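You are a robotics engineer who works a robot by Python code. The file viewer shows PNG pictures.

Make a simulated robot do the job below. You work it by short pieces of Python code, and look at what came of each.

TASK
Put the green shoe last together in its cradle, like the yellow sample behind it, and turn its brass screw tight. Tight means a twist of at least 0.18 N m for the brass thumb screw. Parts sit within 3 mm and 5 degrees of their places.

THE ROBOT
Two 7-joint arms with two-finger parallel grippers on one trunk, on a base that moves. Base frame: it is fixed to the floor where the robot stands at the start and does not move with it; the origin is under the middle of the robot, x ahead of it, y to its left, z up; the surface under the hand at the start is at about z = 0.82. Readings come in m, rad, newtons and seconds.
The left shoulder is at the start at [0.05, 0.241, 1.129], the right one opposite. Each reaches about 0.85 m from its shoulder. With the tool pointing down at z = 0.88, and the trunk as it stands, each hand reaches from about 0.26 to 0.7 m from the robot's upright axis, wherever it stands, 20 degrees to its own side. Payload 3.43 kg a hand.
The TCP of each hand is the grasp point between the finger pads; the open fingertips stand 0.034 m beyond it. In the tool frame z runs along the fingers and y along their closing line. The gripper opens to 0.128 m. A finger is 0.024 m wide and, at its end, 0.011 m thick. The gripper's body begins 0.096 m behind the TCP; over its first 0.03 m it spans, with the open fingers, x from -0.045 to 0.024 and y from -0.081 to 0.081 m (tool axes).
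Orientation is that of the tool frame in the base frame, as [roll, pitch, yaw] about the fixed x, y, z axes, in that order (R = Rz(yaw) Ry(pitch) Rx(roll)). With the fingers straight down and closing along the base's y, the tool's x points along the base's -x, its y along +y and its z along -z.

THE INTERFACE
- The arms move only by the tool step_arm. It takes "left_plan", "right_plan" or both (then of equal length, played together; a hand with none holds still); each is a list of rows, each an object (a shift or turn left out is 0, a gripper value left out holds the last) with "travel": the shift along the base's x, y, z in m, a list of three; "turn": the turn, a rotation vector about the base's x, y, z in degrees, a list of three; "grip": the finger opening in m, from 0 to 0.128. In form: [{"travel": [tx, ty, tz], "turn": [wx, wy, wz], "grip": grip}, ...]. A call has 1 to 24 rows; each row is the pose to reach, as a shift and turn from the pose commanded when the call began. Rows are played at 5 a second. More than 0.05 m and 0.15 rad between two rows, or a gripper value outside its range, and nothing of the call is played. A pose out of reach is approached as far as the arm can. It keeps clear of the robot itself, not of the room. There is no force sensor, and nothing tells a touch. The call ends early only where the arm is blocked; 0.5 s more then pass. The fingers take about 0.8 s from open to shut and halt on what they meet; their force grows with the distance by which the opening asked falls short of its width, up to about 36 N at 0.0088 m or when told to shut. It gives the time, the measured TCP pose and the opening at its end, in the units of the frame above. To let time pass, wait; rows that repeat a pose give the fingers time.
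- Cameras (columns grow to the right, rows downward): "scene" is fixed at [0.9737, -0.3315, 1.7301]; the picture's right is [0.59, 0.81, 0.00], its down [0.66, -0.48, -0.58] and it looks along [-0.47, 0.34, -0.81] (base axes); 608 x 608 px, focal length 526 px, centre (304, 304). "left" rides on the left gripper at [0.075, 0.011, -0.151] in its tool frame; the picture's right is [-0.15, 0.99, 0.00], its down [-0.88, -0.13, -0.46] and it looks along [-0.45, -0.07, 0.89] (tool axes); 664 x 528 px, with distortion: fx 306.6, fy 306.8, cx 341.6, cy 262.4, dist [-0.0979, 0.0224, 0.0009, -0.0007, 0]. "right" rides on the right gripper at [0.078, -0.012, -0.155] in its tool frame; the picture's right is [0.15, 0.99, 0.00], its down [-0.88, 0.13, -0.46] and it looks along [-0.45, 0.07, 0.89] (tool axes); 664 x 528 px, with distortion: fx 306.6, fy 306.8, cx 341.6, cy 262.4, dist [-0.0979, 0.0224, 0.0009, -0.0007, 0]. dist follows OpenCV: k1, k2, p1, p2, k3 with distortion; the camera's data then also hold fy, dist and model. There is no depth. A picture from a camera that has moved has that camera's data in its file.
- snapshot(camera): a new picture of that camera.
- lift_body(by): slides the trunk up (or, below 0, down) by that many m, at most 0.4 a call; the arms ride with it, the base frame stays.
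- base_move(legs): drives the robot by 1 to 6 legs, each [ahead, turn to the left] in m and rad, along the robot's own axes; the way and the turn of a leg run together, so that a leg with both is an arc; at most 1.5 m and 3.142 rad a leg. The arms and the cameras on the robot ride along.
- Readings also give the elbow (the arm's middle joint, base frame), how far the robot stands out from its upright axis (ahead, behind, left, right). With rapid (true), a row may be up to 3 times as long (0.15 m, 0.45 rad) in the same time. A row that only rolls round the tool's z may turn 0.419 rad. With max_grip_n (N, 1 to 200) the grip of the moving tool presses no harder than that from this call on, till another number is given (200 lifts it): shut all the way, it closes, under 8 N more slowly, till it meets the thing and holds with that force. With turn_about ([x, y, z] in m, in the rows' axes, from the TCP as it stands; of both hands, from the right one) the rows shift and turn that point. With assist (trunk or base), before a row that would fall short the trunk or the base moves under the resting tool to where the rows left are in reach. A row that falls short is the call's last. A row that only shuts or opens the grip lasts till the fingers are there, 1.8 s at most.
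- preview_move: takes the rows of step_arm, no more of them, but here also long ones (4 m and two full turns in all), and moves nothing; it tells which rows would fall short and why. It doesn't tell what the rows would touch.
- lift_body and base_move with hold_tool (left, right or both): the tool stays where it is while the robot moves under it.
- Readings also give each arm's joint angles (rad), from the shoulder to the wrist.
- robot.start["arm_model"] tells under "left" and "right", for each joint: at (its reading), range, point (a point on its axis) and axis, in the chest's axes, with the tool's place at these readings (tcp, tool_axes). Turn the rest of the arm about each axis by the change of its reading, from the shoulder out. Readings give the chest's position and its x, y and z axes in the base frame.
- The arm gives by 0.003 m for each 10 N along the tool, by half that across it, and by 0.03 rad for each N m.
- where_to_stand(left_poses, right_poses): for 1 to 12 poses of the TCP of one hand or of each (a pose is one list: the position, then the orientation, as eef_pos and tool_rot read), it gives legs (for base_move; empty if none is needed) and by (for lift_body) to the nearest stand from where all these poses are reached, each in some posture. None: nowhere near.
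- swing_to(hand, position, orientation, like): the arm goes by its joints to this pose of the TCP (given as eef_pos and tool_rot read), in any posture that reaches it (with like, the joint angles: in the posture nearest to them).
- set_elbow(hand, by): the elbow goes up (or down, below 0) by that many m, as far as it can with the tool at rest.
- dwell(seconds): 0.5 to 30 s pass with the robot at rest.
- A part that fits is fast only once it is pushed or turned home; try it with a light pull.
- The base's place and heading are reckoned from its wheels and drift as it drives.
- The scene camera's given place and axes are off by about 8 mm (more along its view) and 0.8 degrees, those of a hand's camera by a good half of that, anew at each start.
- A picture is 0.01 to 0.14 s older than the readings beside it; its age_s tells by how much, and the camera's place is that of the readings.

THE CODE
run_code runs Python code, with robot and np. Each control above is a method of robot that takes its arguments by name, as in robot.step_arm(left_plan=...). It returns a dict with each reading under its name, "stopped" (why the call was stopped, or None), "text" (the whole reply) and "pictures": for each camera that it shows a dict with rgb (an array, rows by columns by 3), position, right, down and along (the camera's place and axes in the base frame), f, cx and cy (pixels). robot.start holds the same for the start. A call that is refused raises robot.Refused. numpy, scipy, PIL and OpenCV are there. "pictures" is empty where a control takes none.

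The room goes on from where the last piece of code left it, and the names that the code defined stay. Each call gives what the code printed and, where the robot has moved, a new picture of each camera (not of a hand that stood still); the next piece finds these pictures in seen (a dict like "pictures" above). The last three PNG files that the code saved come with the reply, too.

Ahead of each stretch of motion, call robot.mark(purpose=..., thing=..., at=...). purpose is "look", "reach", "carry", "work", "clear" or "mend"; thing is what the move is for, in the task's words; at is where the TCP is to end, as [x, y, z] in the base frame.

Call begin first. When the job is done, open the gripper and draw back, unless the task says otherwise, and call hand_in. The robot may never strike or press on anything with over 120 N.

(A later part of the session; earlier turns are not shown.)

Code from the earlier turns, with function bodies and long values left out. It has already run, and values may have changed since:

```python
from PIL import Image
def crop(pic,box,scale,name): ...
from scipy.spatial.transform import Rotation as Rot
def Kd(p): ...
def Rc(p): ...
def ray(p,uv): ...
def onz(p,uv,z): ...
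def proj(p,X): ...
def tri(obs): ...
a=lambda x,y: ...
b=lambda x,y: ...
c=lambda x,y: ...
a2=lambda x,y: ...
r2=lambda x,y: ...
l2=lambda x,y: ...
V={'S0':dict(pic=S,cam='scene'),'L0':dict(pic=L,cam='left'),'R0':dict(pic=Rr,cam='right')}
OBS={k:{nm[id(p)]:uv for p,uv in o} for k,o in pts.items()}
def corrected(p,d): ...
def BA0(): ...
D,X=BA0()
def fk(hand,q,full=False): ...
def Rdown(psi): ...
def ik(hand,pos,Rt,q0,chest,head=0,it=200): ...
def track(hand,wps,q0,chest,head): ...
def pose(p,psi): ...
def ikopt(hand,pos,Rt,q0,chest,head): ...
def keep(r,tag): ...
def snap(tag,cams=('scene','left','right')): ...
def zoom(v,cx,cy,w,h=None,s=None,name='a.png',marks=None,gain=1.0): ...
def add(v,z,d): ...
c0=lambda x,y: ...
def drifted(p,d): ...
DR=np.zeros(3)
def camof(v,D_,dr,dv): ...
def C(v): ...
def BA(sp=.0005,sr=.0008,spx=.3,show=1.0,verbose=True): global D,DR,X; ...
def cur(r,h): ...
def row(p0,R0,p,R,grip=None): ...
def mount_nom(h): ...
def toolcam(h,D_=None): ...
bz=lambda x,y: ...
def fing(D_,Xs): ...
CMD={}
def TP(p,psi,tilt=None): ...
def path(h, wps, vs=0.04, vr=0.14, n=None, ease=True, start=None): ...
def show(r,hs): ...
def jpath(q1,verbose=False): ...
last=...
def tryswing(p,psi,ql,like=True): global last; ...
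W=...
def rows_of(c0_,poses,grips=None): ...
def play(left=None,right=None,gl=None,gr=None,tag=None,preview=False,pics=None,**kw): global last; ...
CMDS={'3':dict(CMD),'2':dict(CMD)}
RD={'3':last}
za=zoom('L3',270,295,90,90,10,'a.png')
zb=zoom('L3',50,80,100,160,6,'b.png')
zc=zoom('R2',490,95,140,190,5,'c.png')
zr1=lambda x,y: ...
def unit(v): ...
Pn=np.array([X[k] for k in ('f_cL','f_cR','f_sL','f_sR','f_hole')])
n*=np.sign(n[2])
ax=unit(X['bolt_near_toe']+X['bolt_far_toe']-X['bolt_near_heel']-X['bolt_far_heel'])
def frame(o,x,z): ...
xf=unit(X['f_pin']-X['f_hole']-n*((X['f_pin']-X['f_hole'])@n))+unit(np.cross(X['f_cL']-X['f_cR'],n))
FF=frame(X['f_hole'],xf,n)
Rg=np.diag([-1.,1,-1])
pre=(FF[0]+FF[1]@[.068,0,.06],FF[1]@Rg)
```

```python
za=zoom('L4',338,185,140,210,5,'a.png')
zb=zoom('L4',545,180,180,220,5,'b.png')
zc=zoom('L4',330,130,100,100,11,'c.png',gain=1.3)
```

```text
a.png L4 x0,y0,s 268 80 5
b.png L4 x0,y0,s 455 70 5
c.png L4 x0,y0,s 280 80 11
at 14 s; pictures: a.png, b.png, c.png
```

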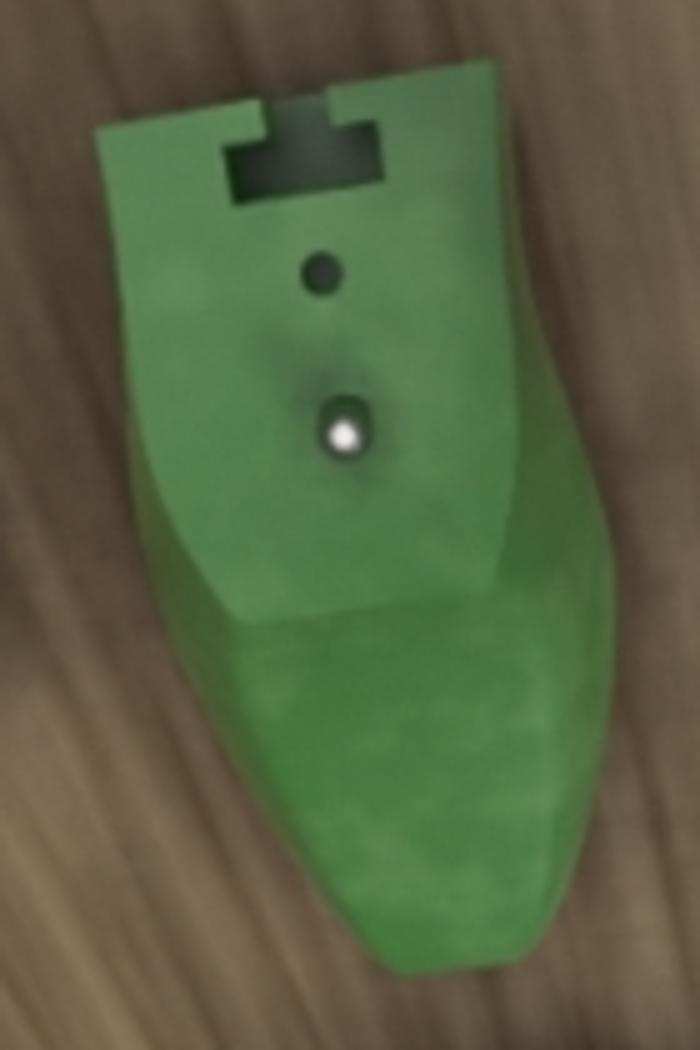

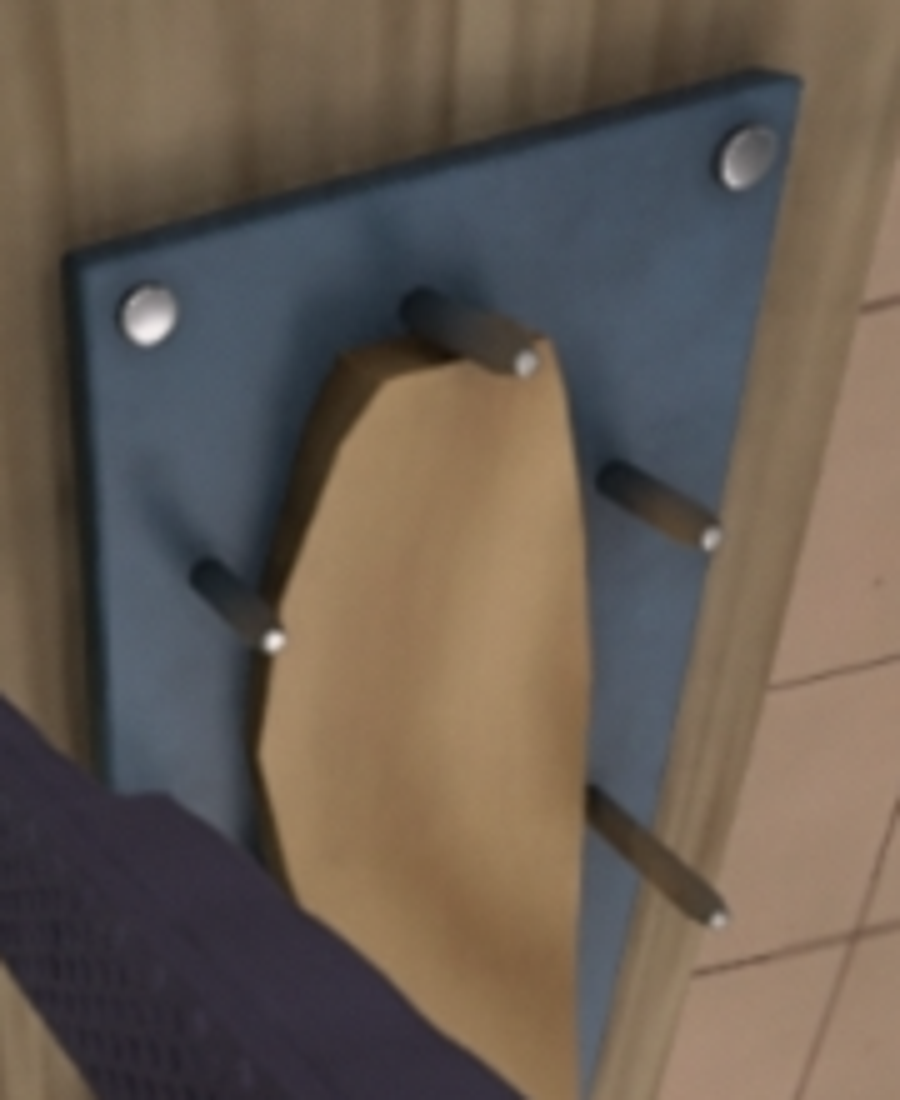

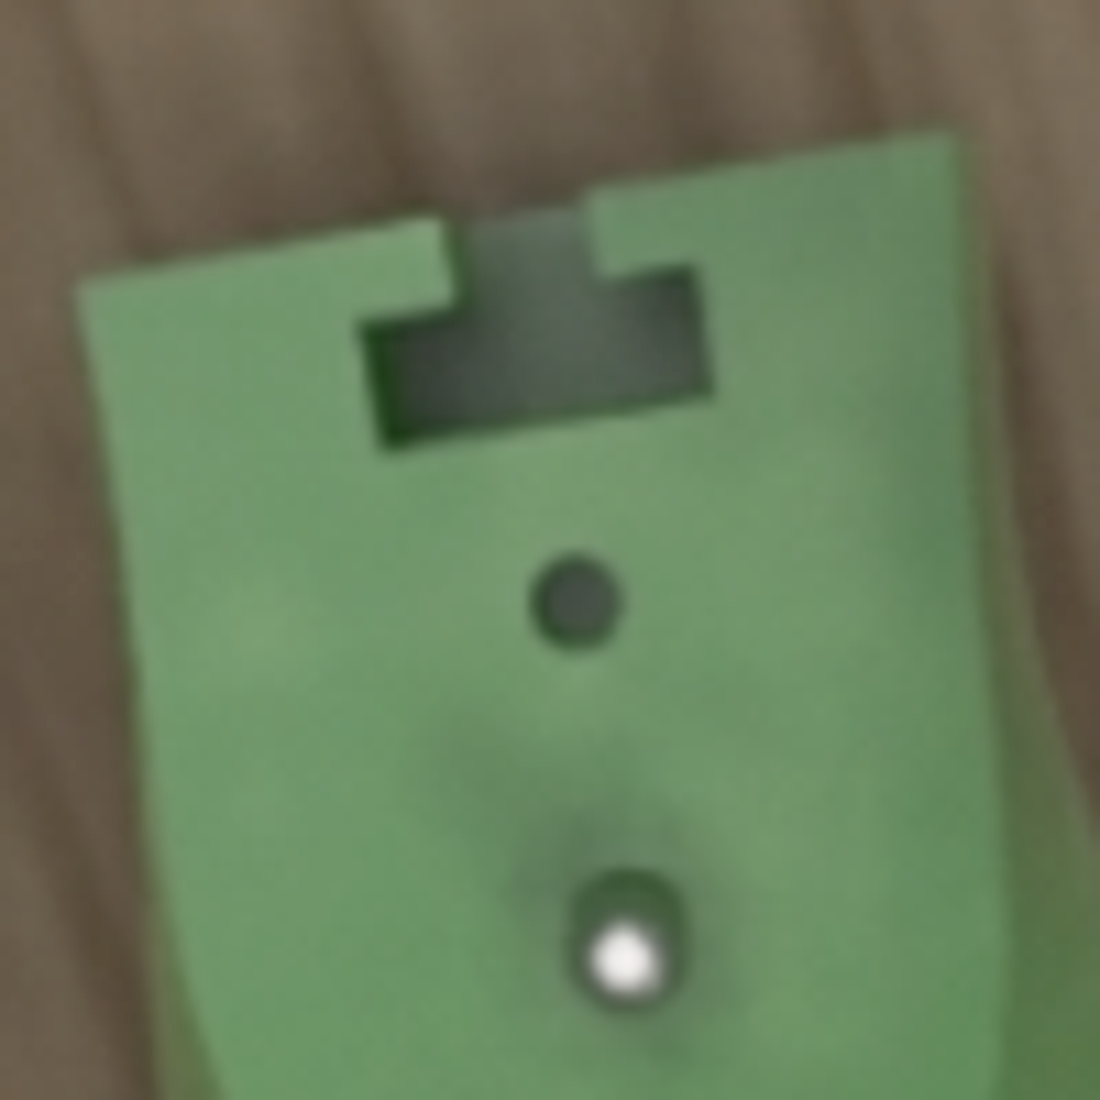

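```python
add('L4',zc,dict(f_hole=(575,601),f_pin=(626,958),f_cL=(961,129),f_cR=(76,290),t_fR=(384,453),t_fL=(716,397),t_rR=(357,322),t_rL=(698,265),t_nR=(443,216),t_nL=(585,190),t_mR=(456,303),t_mL=(600,279)))
add('L4',za,dict(f_sL=(495,587),f_sR=(240,623)))
add('L4',zb,dict(bolt_far_toe=(149,315),bolt_near_toe=(746,158),pin_toe=(526,362),pin_n1=(711,538),pin_f1=(274,640),pin_n2=(718,918),bed_tF=(383,381),bed_f2=(258,755)))
l3a=lambda x,y:(210+(x+.5)/4-.5,5+(y+.5)/4-.5); l3b=lambda x,y:(45+(x+.5)/6-.5,95+(y+.5)/6-.5)
r1a=lambda x,y:(305+(x+.5)/5-.5,35+(y+.5)/5-.5); l1c=lambda x,y:(90+(x+.5)/5-.5,185+(y+.5)/5-.5)
add('L3',l3b,dict(t_fR=(305,291),t_fL=(380,221),t_rR=(278,257),t_rL=(353,182)))
add('L3',l3a,dict(bed_tF=(208,324),bed_tN=(290,243),bed_n2=(555,428),bed_n3=(621,516),bed_f2=(372,600),bed_hN=(877,938),bed_hN2=(873,982),bed_hF2=(792,1042)))
add('R1',r1a,dict(bed_tF=(214,398),bed_tN=(266,288),bed_n2=(578,354),bed_n3=(676,409),bed_f2=(440,596),bed_hN=(1108,716),bed_hN2=(1127,770),bed_hF2=(1050,868)))
add('L1',l1c,dict(bed_tF=(336,325),bed_tN=(328,252),bed_n2=(562,207)))
BA()
Pn=np.array([X[k] for k in ('f_cL','f_cR','f_sL','f_sR','f_hole')]); n=np.linalg.svd(Pn-Pn.mean(0))[2][2]; n*=np.sign(n[2]); print('normal',n,np.degrees(np.arccos(n[2])))
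xf=unit(X['f_pin']-X['f_hole']-n*((X['f_pin']-X['f_hole'])@n))+2*unit(np.cross(X['f_cL']-X['f_cR'],n))
FF=frame(X['f_hole'],xf,n)
def onplane(p,uv,F,z=0):
    o,v=ray(p,uv); o=F[1].T@(o-F[0]); v=F[1].T@v; return o+v*(z-o[2])/v[2]
for k in OBS:
    if k[:2] in('f_','t_'): print(k,(FF[1].T@(X[k]-FF[0])*1000).round(1) if k in X else '',(onplane(C('L4'),OBS[k]['L4'],FF,.010 if k=='f_pin' else 0)*1000).round(1))
ax=unit(X['bolt_near_toe']+X['bolt_far_toe']-X['bolt_near_heel']-X['bolt_far_heel'])
oc=(X['bolt_near_toe']+X['bolt_far_toe'])/2; oc[2]=.82
CF=frame(oc,ax,np.array([0,0,1.])); print('cradle',CF[0],np.degrees(np.arctan2(ax[1],ax[0])))
for k in X:
    if k[:3] in('bol','pin','bed'): print(k,(CF[1].T@(X[k]-CF[0])*1000).round(1))
```

```text
L0 16 rms 0.25 dv [-0.01  0.09  0.09] [-0.025 -0.024 -0.013] []
L1 21 rms 0.26 dv [-0.1  -0.21 -0.41] [ 0.025 -0.015  0.026] [('f_cL', array([-0.2, -1.1]))]
L3 32 rms 0.22 dv [-0.12 -0.02  0.04] [-0.015 -0.015  0.018] []
L4 18 rms 0.23 dv [-0.43 -0.26  0.15] [ 0.021  0.033 -0.034] []
R0 18 rms 0.17 dv [ 0.09 -0.13 -0.03] [-0.014 -0.009 -0.015] []
R1 31 rms 0.27 dv [-0.01  0.11 -0.77] [ 0.009 -0.009  0.022] []
R2 11 rms 0.08 dv [ 0.4  -0.65  0.27] [0.019 0.027 0.013] []
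S0 33 rms 0.17 dv [ 0. -0.  0.] [-0. -0. -0.] []
scene [-1.52  2.7  -6.69] [-0.708  0.542  0.474] sd [2.4 2.3 1.8] [0.11 0.12 0.1 ]
left [ -2.37  -0.53 -12.66] [-0.343 -0.157  0.52 ] sd [0.4 0.4 0.6] [0.08 0.07 0.07]
right [ 1.45 -0.62  5.64] [-0.164 -0.264  0.004] sd [0.4 0.4 0.6] [0.09 0.08 0.07]
drift [ 0.0001  0.0036 -0.0102]
normal [ 0.0343 -0.1857  0.982 ] 10.886994916249146
f_hole [0. 0. 0.] [0. 0. 0.]
f_pin [20.1  0.2  9.9] [20.1  0.2 10. ]
f_cL [-22.1  26.3  -0.5] [-22.5  26.7   0. ]
f_sL [46.2 17.8 -0.2] [46.6 17.7  0. ]
f_sR [ 46.4 -20.   -0.5] [ 46.3 -20.1   0. ]
f_cR [-22.4 -26.1  -0.3] [-22.3 -26.3   0. ]
t_fR [-10.3  -9.8   0.4] [-10.2  -9.9   0. ]
t_fL [-10.2  10.3   0.3] [-10.2  10.4   0. ]
t_rR [-17.6 -10.2   0.2] [-17.7 -10.1   0. ]
t_rL [-17.5  10.4   0.4] [-17.6  10.4   0. ]
t_nR  [-22.6  -3.9   0. ]
t_nL  [-22.7   4.5   0. ]
t_mR  [-17.8  -4.1   0. ]
t_mL  [-17.7   4.6   0. ]
cradle [0.4205 0.2325 0.82  ] -74.20083468094752
bolt_near_toe [ -0.1 -49.9  11. ]
bolt_far_toe [ 0.1 49.9 11.4]
bolt_near_heel [-261.5  -50.    11.8]
bolt_far_heel [-262.4   50.    10.1]
pin_toe [-11.6   2.9  40.1]
pin_n1 [-53.8 -36.2  36.2]
pin_n2 [-127.5  -41.7   52.1]
pin_f1 [-52.   39.7  36.1]
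pin_f2 [-126.4   37.9   51.5]
bed_tF [-16.1  16.8  24.3]
bed_f2 [-91.   32.5  15. ]
bed_tN [-16.4 -10.6  24.8]
bed_n2 [-90.4 -33.1  15.7]
bed_n3 [-117.3  -32.8   23. ]
bed_hN [-237.   -20.9   66.7]
bed_hN2 [-242.7  -13.1   76.1]
bed_hF2 [-251.1   14.9   62.4]
at 14 s; pictures: none, as the robot has not moved
```

```python
from scipy import ndimage as ndi
def greenness(v):
    im=V[v]['pic']['rgb'].astype(float)+2
    return (im[...,1]-im[...,0])/(im[...,1]+im[...,0])
def sample(img,uv): return ndi.map_coordinates(img,[uv[:,1],uv[:,0]],order=1,mode='nearest')
def W_(F,p): return F[0]+np.array(p,float)@F[1].T
GM={v:greenness(v) for v in ('S0','R1','L3','L4','L1','L0','R0')}
for v in GM:
    u=proj(C(v),W_(FF,[[.06,0,-.01],[.0,.015,0],[.05,.07,-.06],[.05,-.06,-.06]])); print(v,sample(GM[v],u))
gx,gy,gz=np.arange(-30,135,1.),np.arange(-55,55,.5),np.arange(-75,3,1.)
G=np.stack(np.meshgrid(gx,gy,gz,indexing='ij'),-1).reshape(-1,3)/1000
Wd=W_(FF,G); occ=Wd[:,2]>.8195
def fingermask(v):
    im=V[v]['pic']['rgb'].astype(float); m=(im[...,2]>im[...,1]+2)|((im.max(2)<60)&(np.abs(im[...,0]-im[...,1])<5)&(np.arange(im.shape[0])[:,None]>320))
    return ndi.binary_dilation(ndi.binary_opening(m,iterations=1),iterations=3)
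for v in ('S0','R1','L3','L4','L1','R0','L0'):
    m=GM[v]>.07; lab,_=ndi.label(m); m2=ndi.binary_fill_holes(m)
    g=np.where(m2&~m,.2,GM[v])
    if v!='S0': g=np.where(fingermask(v),.2,g)
    idx=np.nonzero(occ)[0]; u=proj(C(v),Wd[idx]); ok=sample(g,u)>.07
    if v in('L0',): ok|=u[:,1]>330
    ok|=(G[idx,0]<.03)&(np.abs(G[idx,1])<.02)&(G[idx,0]>-.022)&(G[idx,2]>-.02)
    occ[idx[~ok]]=False
H=occ.reshape(len(gx),len(gy),len(gz))
import matplotlib; matplotlib.use('Agg'); import matplotlib.pyplot as plt
fig,axs=plt.subplots(4,3,figsize=(13,12)); axs=axs.ravel()
axs[0].imshow(H.any(2).T,origin='lower',extent=[gx[0],gx[-1],gy[0],gy[-1]]); axs[1].imshow(H.any(1).T,origin='lower',extent=[gx[0],gx[-1],gz[0],gz[-1]])
for a_,x in zip(axs[2:],(-20,0,15,30,45,55,65,80,95,115)):
    a_.imshow(H[int(x+30)].T,origin='lower',extent=[gy[0],gy[-1],gz[0],gz[-1]]); a_.set_title(x); a_.grid()
plt.tight_layout(); plt.savefig('a.png',dpi=85)
for x in range(-20,135,5):
    s_=H[x+30]
    if s_.any():
        yy=gy[s_.any(1)]; print(x,yy.min(),yy.max(),round(yy.max()-yy.min(),1),(yy.max()+yy.min())/2,'z at ext',gz[s_[s_.any(1)][0]].mean().round(),gz[s_[s_.any(1)][-1]].mean().round())
```

```text
S0 [ 0.2432  0.1818 -0.064  -0.0823]
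R1 [ 0.256   0.198  -0.0572 -0.0714]
L3 [ 0.2455  0.207  -0.0649 -0.0043]
L4 [ 0.2344  0.1651 -0.0744 -0.0868]
L1 [-0.0553  0.2046 -0.0743 -0.0596]
L0 [-0.0453  0.1472 -0.0687 -0.0473]
R0 [ 0.1481 -0.033  -0.0528 -0.0432]
Traceback (most recent call last):
  File "code28", line 26, in <module>
    import matplotlib; matplotlib.use('Agg'); import matplotlib.pyplot as plt
    ^^^^^^^^^^^^^^^^^
ModuleNotFoundError: No module named 'matplotlib'
at 14 s; pictures: none, as the robot has not moved
```

```python
def tile(ims,cols,name,s=3):
    h=max(i.shape[0] for i in ims)+2;w=max(i.shape[1] for i in ims)+2; rws=int(np.ceil(len(ims)/cols)); T=np.full((rws*h,cols*w),90,np.uint8)
    for k,i in enumerate(ims): T[k//cols*h:k//cols*h+i.shape[0],k%cols*w:k%cols*w+i.shape[1]]=i
    Image.fromarray(T).resize((T.shape[1]*s,T.shape[0]*s),Image.NEAREST).save(name)
tile([H[x+30].T[::-1,::2].astype(np.uint8)*255 for x in (-20,0,15,30,45,55,65,80,95)],3,'a.png')
tile([H.any(2).T[::-2].astype(np.uint8)*255,H.any(1).T[::-1].astype(np.uint8)*255],1,'b.png',4)
for x in range(-20,135,5):
    s_=H[x+30]
    if s_.any():
        yy=gy[s_.any(1)]; print(x,yy.min(),yy.max(),round(yy.max()-yy.min(),1),(yy.max()+yy.min())/2,'z at ext',gz[s_[s_.any(1)][0]].mean().round(),gz[s_[s_.any(1)][-1]].mean().round(),'zmin',gz[s_.any(0)].min())
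```

```text
-20 -29.5 27.5 57.0 -1.0 z at ext -19.0 -18.0 zmin -40.0
-15 -30.0 27.5 57.5 -1.25 z at ext -21.0 -20.0 zmin -52.0
-10 -31.0 27.5 58.5 -1.75 z at ext -24.0 -26.0 zmin -53.0
-5 -32.0 27.5 59.5 -2.25 z at ext -26.0 -28.0 zmin -54.0
0 -33.0 27.5 60.5 -2.75 z at ext -29.0 -32.0 zmin -55.0
5 -34.0 27.5 61.5 -3.25 z at ext -32.0 -36.0 zmin -56.0
10 -35.0 27.5 62.5 -3.75 z at ext -35.0 -36.0 zmin -57.0
15 -36.0 29.0 65.0 -3.5 z at ext -37.0 -36.0 zmin -58.0
20 -37.0 30.5 67.5 -3.25 z at ext -41.0 -42.0 zmin -59.0
25 -38.0 32.0 70.0 -3.0 z at ext -44.0 -41.0 zmin -60.0
30 -39.5 33.5 73.0 -3.0 z at ext -48.0 -41.0 zmin -61.0
35 -40.5 35.0 75.5 -2.75 z at ext -50.0 -44.0 zmin -62.0
40 -41.0 36.5 77.5 -2.25 z at ext -52.0 -50.0 zmin -63.0
45 -41.5 38.0 79.5 -1.75 z at ext -54.0 -55.0 zmin -64.0
50 -41.5 39.0 80.5 -1.25 z at ext -56.0 -56.0 zmin -65.0
55 -42.0 40.0 82.0 -1.0 z at ext -58.0 -58.0 zmin -66.0
60 -41.5 40.5 82.0 -0.5 z at ext -60.0 -60.0 zmin -67.0
65 -41.0 40.5 81.5 -0.25 z at ext -62.0 -60.0 zmin -68.0
70 -40.0 40.5 80.5 0.25 z at ext -62.0 -62.0 zmin -69.0
75 -39.5 40.0 79.5 0.25 z at ext -63.0 -62.0 zmin -70.0
80 -38.5 39.5 78.0 0.5 z at ext -64.0 -62.0 zmin -71.0
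85 -37.0 39.0 76.0 1.0 z at ext -64.0 -63.0 zmin -72.0
90 -35.5 38.0 73.5 1.25 z at ext -64.0 -64.0 zmin -73.0
95 -34.0 37.0 71.0 1.5 z at ext -65.0 -64.0 zmin -73.0
100 -32.5 35.5 68.0 1.5 z at ext -65.0 -64.0 zmin -74.0
105 -30.5 34.0 64.5 1.75 z at ext -64.0 -64.0 zmin -75.0
110 -28.5 32.5 61.0 2.0 z at ext -68.0 -64.0 zmin -75.0
115 -26.0 31.0 57.0 2.5 z at ext -68.0 -64.0 zmin -75.0
120 -24.0 29.0 53.0 2.5 z at ext -68.0 -64.0 zmin -75.0
125 -22.0 27.0 49.0 2.5 z at ext -62.0 -63.0 zmin -75.0
130 -19.5 24.5 44.0 2.5 z at ext -68.0 -62.0 zmin -75.0
at 14 s; pictures: a.png, b.png
```

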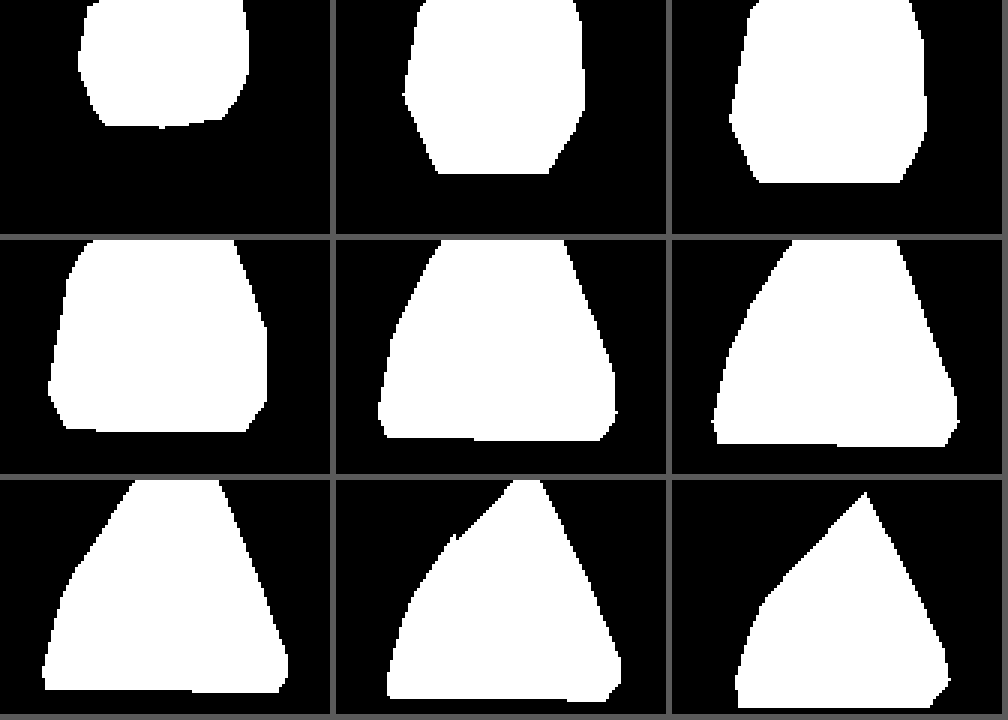

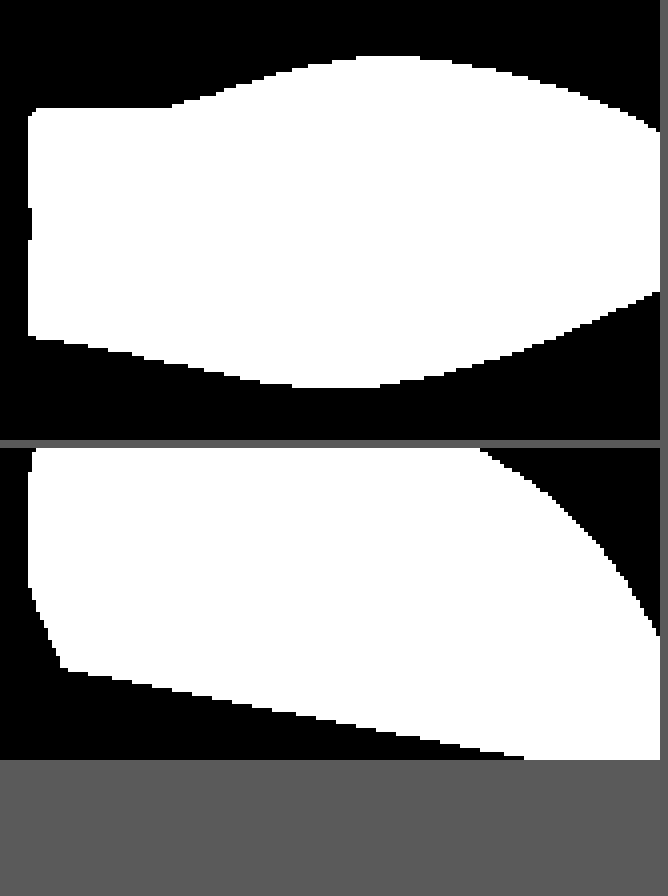

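```python
gx2,gy2,gz2=np.arange(110,165,.5),np.arange(-30,35,.5),np.arange(-75,-25,1.)
G2=np.stack(np.meshgrid(gx2,gy2,gz2,indexing='ij'),-1).reshape(-1,3)/1000; W2=W_(FF,G2); o2=np.ones(len(G2),bool)
for v in ('S0','R1','L3','L4','R0','L0'):
    u=proj(C(v),W2); ok=sample(np.where(fingermask(v),.2,GM[v]) if v!='S0' else GM[v],u)>.075
    if v=='L0': ok|=u[:,1]>330
    o2&=ok
    Hv=ok.reshape(len(gx2),len(gy2),len(gz2)); print(v,'cam',(FF[1].T@(C(v)['position']-FF[0])).round(3),[ (z,gx2[Hv[:,66,int(z+75)]].max() if Hv[:,66,int(z+75)].any() else None) for z in (-60,-55,-50,-45,-40)])
H2=o2.reshape(len(gx2),len(gy2),len(gz2))
tile([H2[:,:,z+75].T[::-1].astype(np.uint8)*255 for z in (-65,-60,-55,-50,-45,-40)],3,'a.png')
for nm_,o in dict(tipR=[('L3',l3b(972,940)),('R1',zr1(605,470)),('L4',za(400,975))],tipL=[('L3',l3b(1097,868)),('R1',zr1(668,380)),('L4',za(522,960))],ridgeL=[('L3',l3b(1050,868)),('R1',zr1(635,393))]).items():
    x,e=tri([(C(v),uv) for v,uv in o]); print(nm_,(FF[1].T@(x-FF[0])*1000).round(1),e)
zoom('L3',205,225,70,70,14,'b.png',gain=1.3); zoom('S0',440,262,50,50,18,'c.png',gain=1.3)
```

```text
S0 cam [-0.45  -0.29   0.965] [(-60, np.float64(143.0)), (-55, np.float64(140.0)), (-50, np.float64(137.0)), (-45, np.float64(134.0)), (-40, np.float64(131.0))]
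R1 cam [0.101 0.163 0.358] [(-60, np.float64(139.0)), (-55, np.float64(138.5)), (-50, np.float64(138.0)), (-45, np.float64(137.5)), (-40, np.float64(137.0))]
L3 cam [0.156 0.215 0.282] [(-60, np.float64(164.5)), (-55, np.float64(164.5)), (-50, np.float64(164.5)), (-45, np.float64(164.5)), (-40, np.float64(164.5))]
L4 cam [-0.015  0.013  0.219] [(-60, np.float64(142.5)), (-55, np.float64(140.0)), (-50, np.float64(137.0)), (-45, np.float64(134.0)), (-40, np.float64(131.5))]
R0 cam [-0.129  0.264  0.402] [(-60, np.float64(143.0)), (-55, np.float64(140.5)), (-50, np.float64(137.5)), (-45, np.float64(134.0)), (-40, np.float64(131.0))]
L0 cam [0.229 0.364 0.373] [(-60, np.float64(137.5)), (-55, np.float64(138.5)), (-50, np.float64(139.0)), (-45, np.float64(140.0)), (-40, np.float64(140.0))]
tipR [138.1 -10.5 -51.8] [array([-0.5,  0.6]), array([ 0.3, -0.9]), array([-0.5,  0.2])]
tipL [139.7  17.5 -59.8] [array([-0.7,  0.8]), array([0.5, 1.7]), array([ 2.1, -2.8])]
ridgeL [133.3   7.9 -64. ] [array([-0. , -0.6]), array([0.2, 0.5])]
b.png L3 x0,y0,s 170 190 14
c.png S0 x0,y0,s 415 237 18
at 14 s; pictures: a.png, b.png, c.png
```

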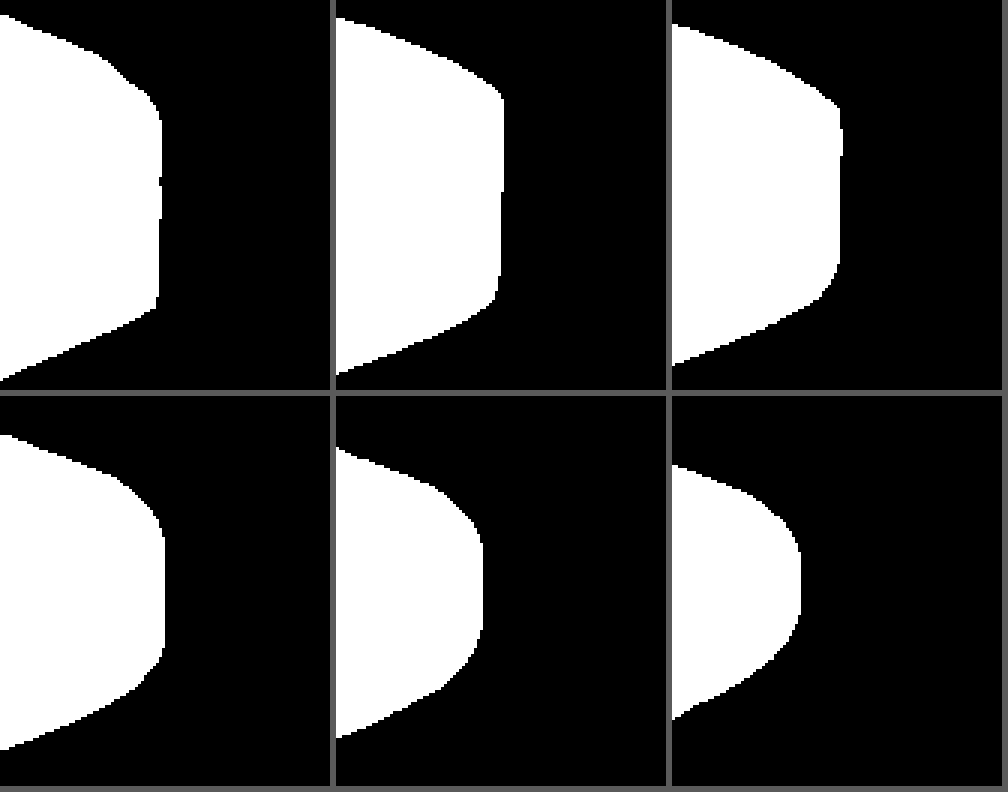

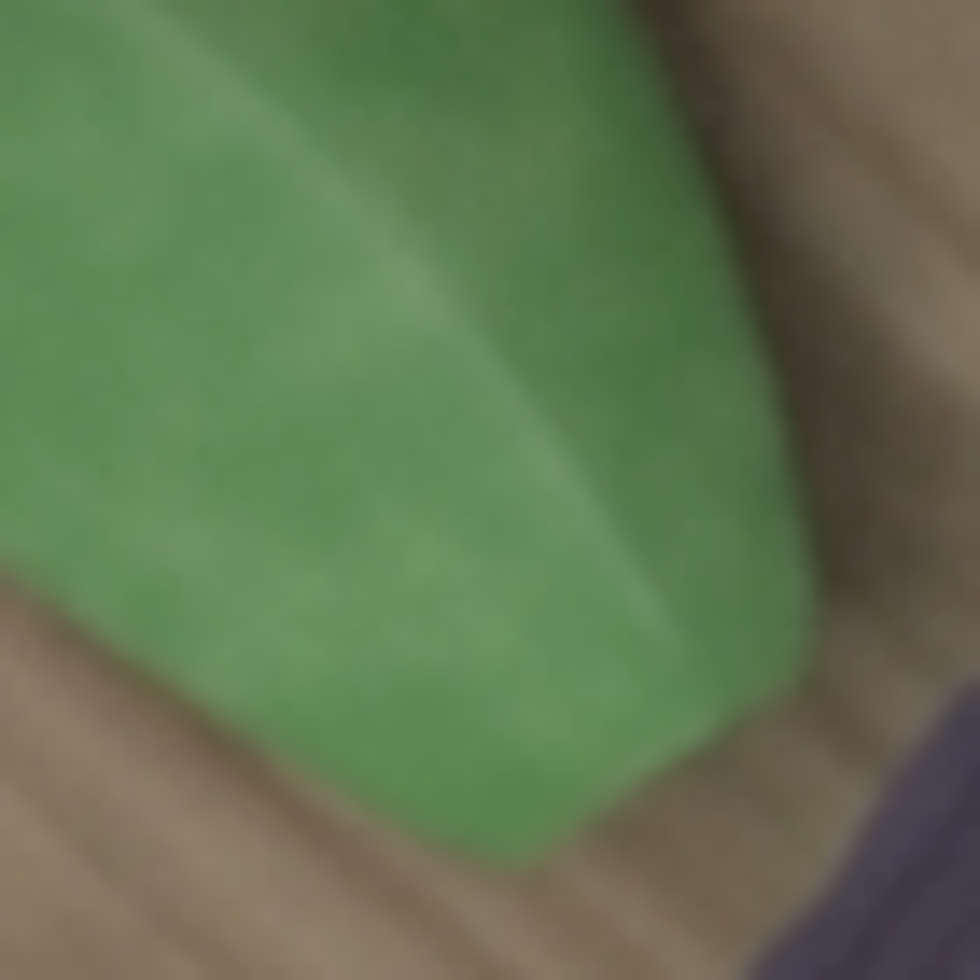

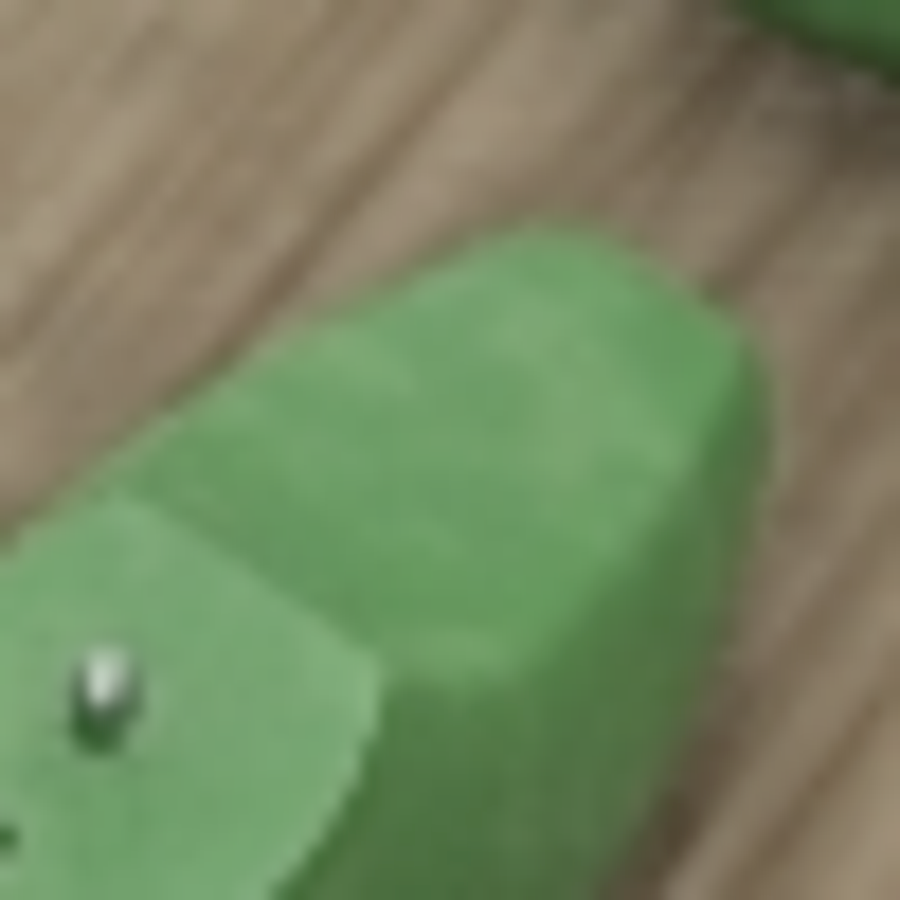

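```python
def tcp_from(p,h):
    tc=toolcam(h); R=Rc(p)@Rc(tc).T; return np.array(p['position'])-R@tc['position'],R
def cmp(v,tag):
    h=V[v]['cam']
    for nm_,(p,R) in (('pic',tcp_from(camof(v,D,DR,np.zeros(6)),h)),('BA',tcp_from(C(v),h)),('read',cur(RD[tag],h))):
        print(v,nm_,((p-CMDS[tag][h][0])*1000).round(1),np.degrees(Rot.from_matrix(R@CMDS[tag][h][1].T).as_rotvec()).round(2))
cmp('L3','3');cmp('L4','4'); print(RD['4']['text'])
for uv in [(263,192),(252,222)]: print(FF[1].T@(onz(C('L4'),uv,.82)-FF[0]))
for uv in [(230,180),(233,220)]: print(FF[1].T@(onz(C('L4'),uv,.875)-FF[0]))
```

```text
L3 pic [-0.5  0.1  0.1] [-0.29  0.1   0.06]
L3 BA [-0.4  0.1  0.1] [-0.28  0.09  0.03]
L3 read [0.3 1.6 0.2] [-0.25  0.16  0.09]
L4 pic [-0.3 -1.4 -1.5] [-0.03 -0.06  0.11]
L4 BA [ 0.1 -1.6 -1.8] [-0.05 -0.06  0.16]
L4 read [-0.6 -0.1 -2.4] [-0.09 -0.18  0.23]
time: 13.8
left_eef_pos: [0.5859, 0.2899, 0.9423]
left_tool_rot: [-3.129, 0.184, -1.433]
left_gripper_width: 0.1279
left_joint angles: [1.749, -0.152, -1.705, 0.988, -1.489, 1.641, -0.909]
left_elbow: [0.3224, 0.3822, 1.1808]
right_eef_pos: [0.6593, -0.0797, 1.0488]
right_tool_rot: [3.138, 0.002, 2.358]
right_gripper_width: 0.128
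right_joint angles: [2.04, 1.34, -1.592, 1.895, 1.82, -1.943, 1.981]
right_elbow: [0.5387, -0.3305, 1.1726]
left joints allow a turn about the tool's z of: [2.094, -3.84]
trunk travel left (down, up): [-0.3, 0.101]
robot x, y, heading: [0.1319, 0.0388, 0.596]
stands out: [0.595, 0.28, 0.299, 0.599]
chest position: [0.1286, 0.0404, 1.129]
chest axes: [[0.8279, 0.5608, 0.0], [-0.5608, 0.8279, 0.0], [0.0, 0.0, 1.0]]
[ 0.0443 -0.0763 -0.0628]
[ 0.0732 -0.0972 -0.0681]
[ 0.0188 -0.0789 -0.0018]
[ 0.0506 -0.0889 -0.0079]
at 14 s; pictures: none, as the robot has not moved
```

```python
gp=(W_(FF,[.056,-.0008,-.0255]),FF[1]@Rg)
pl=path('left',[gp],vs=.025); print(len(pl))
r=play(left=pl,gl=.100,tag='5'); cmp('L5','5')
p,R=tcp_from(C('L5'),'left'); print('TCP in part',FF[1].T@(p-FF[0])*1000)
za=zoom('L5',338,190,300,300,3,'a.png',marks=[(proj(C('L5'),[X[k] for k in ('f_hole','f_pin','f_cL','f_cR','t_fR','t_fL')]),(255,0,0))])
```

```text
6
left t 15.4 pos [0.5863 0.294  0.8588] err mm [-0.1 -0.2 -0.7] rot err deg [ 0.    0.05 -0.19] grip 0.0999 q [ 1.61 -0.17 -1.79  0.95 -1.56  1.53 -0.91]
L5 pic [-0.6 -0.7 -1.4] [ 0.01  0.1  -0.02]
L5 BA [-0.6 -0.7 -1.4] [ 0.01  0.1  -0.02]
L5 read [-0.1 -0.2 -0.7] [ 0.    0.05 -0.19]
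TCP in part [ 55.1464  -0.1162 -26.7883]
a.png L5 x0,y0,s 188 40 3
at 15 s; pictures: scene, left, a.png
```

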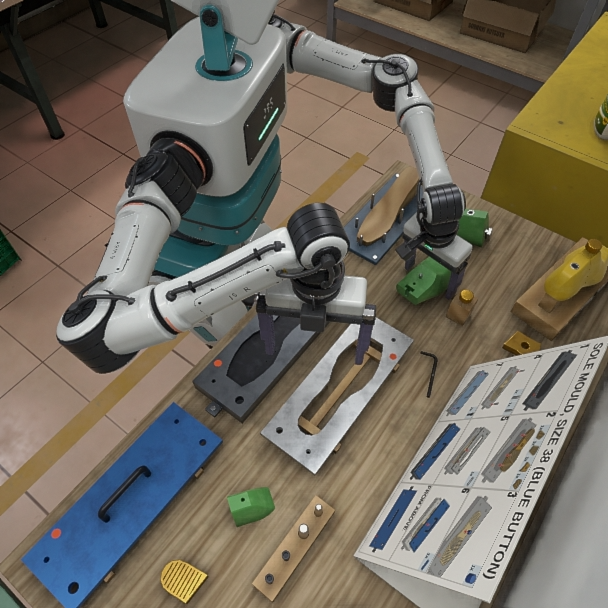

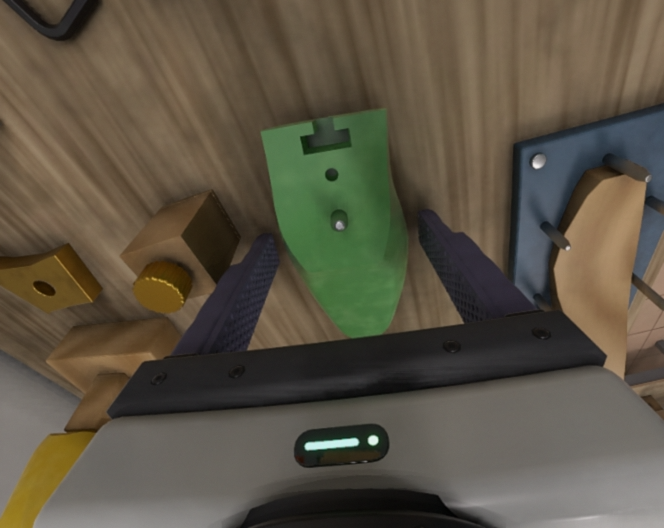

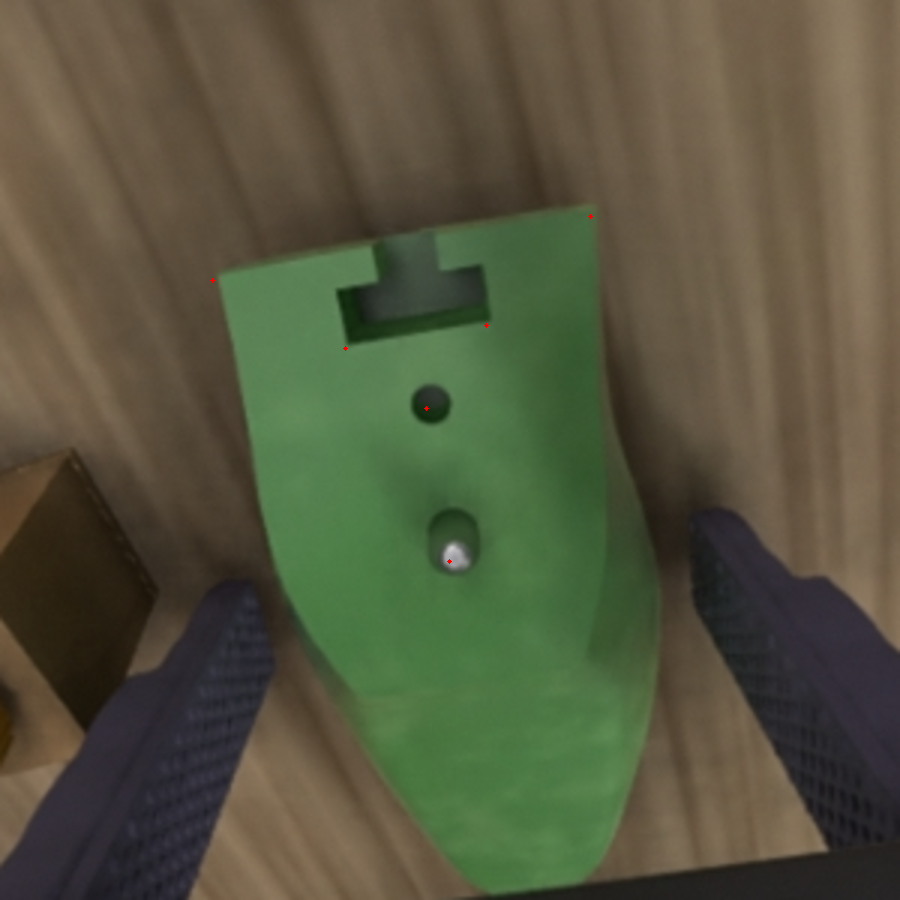

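```python
z5=zoom('L5',326,160,140,140,8,'a.png',gain=1.3)
z5b=zoom('L5',590,215,150,150,7,'b.png')
r=play(left=[CMD['left']],gl=0.0)
robot.mark(purpose='carry',thing='fore part of the green shoe last',at=[0.393,0.327,0.875])
up=(CMD['left'][0]+[-.005,0,.06],CMD['left'][1])
r=play(left=path('left',[up],vs=.025),tag='6')
z6=zoom('L6',326,160,140,140,8,'c.png',gain=1.3)
```

```text
a.png L5 x0,y0,s 256 90 8
b.png L5 x0,y0,s 515 140 7
left t 16.5 pos [0.5862 0.2939 0.8587] err mm [-0.2 -0.3 -0.8] rot err deg [-0.12  0.15 -0.17] grip 0.0817 q [ 1.61 -0.17 -1.79  0.95 -1.56  1.53 -0.91]
left t 17.8 pos [0.5824 0.2955 0.9198] err mm [1.  1.3 0.3] rot err deg [-0.01  0.16 -0.17] grip 0.0817 q [ 1.71 -0.15 -1.73  0.99 -1.5   1.62 -0.91]
c.png L6 x0,y0,s 256 90 8
at 18 s; pictures: scene, left, a.png, b.png, c.png
```

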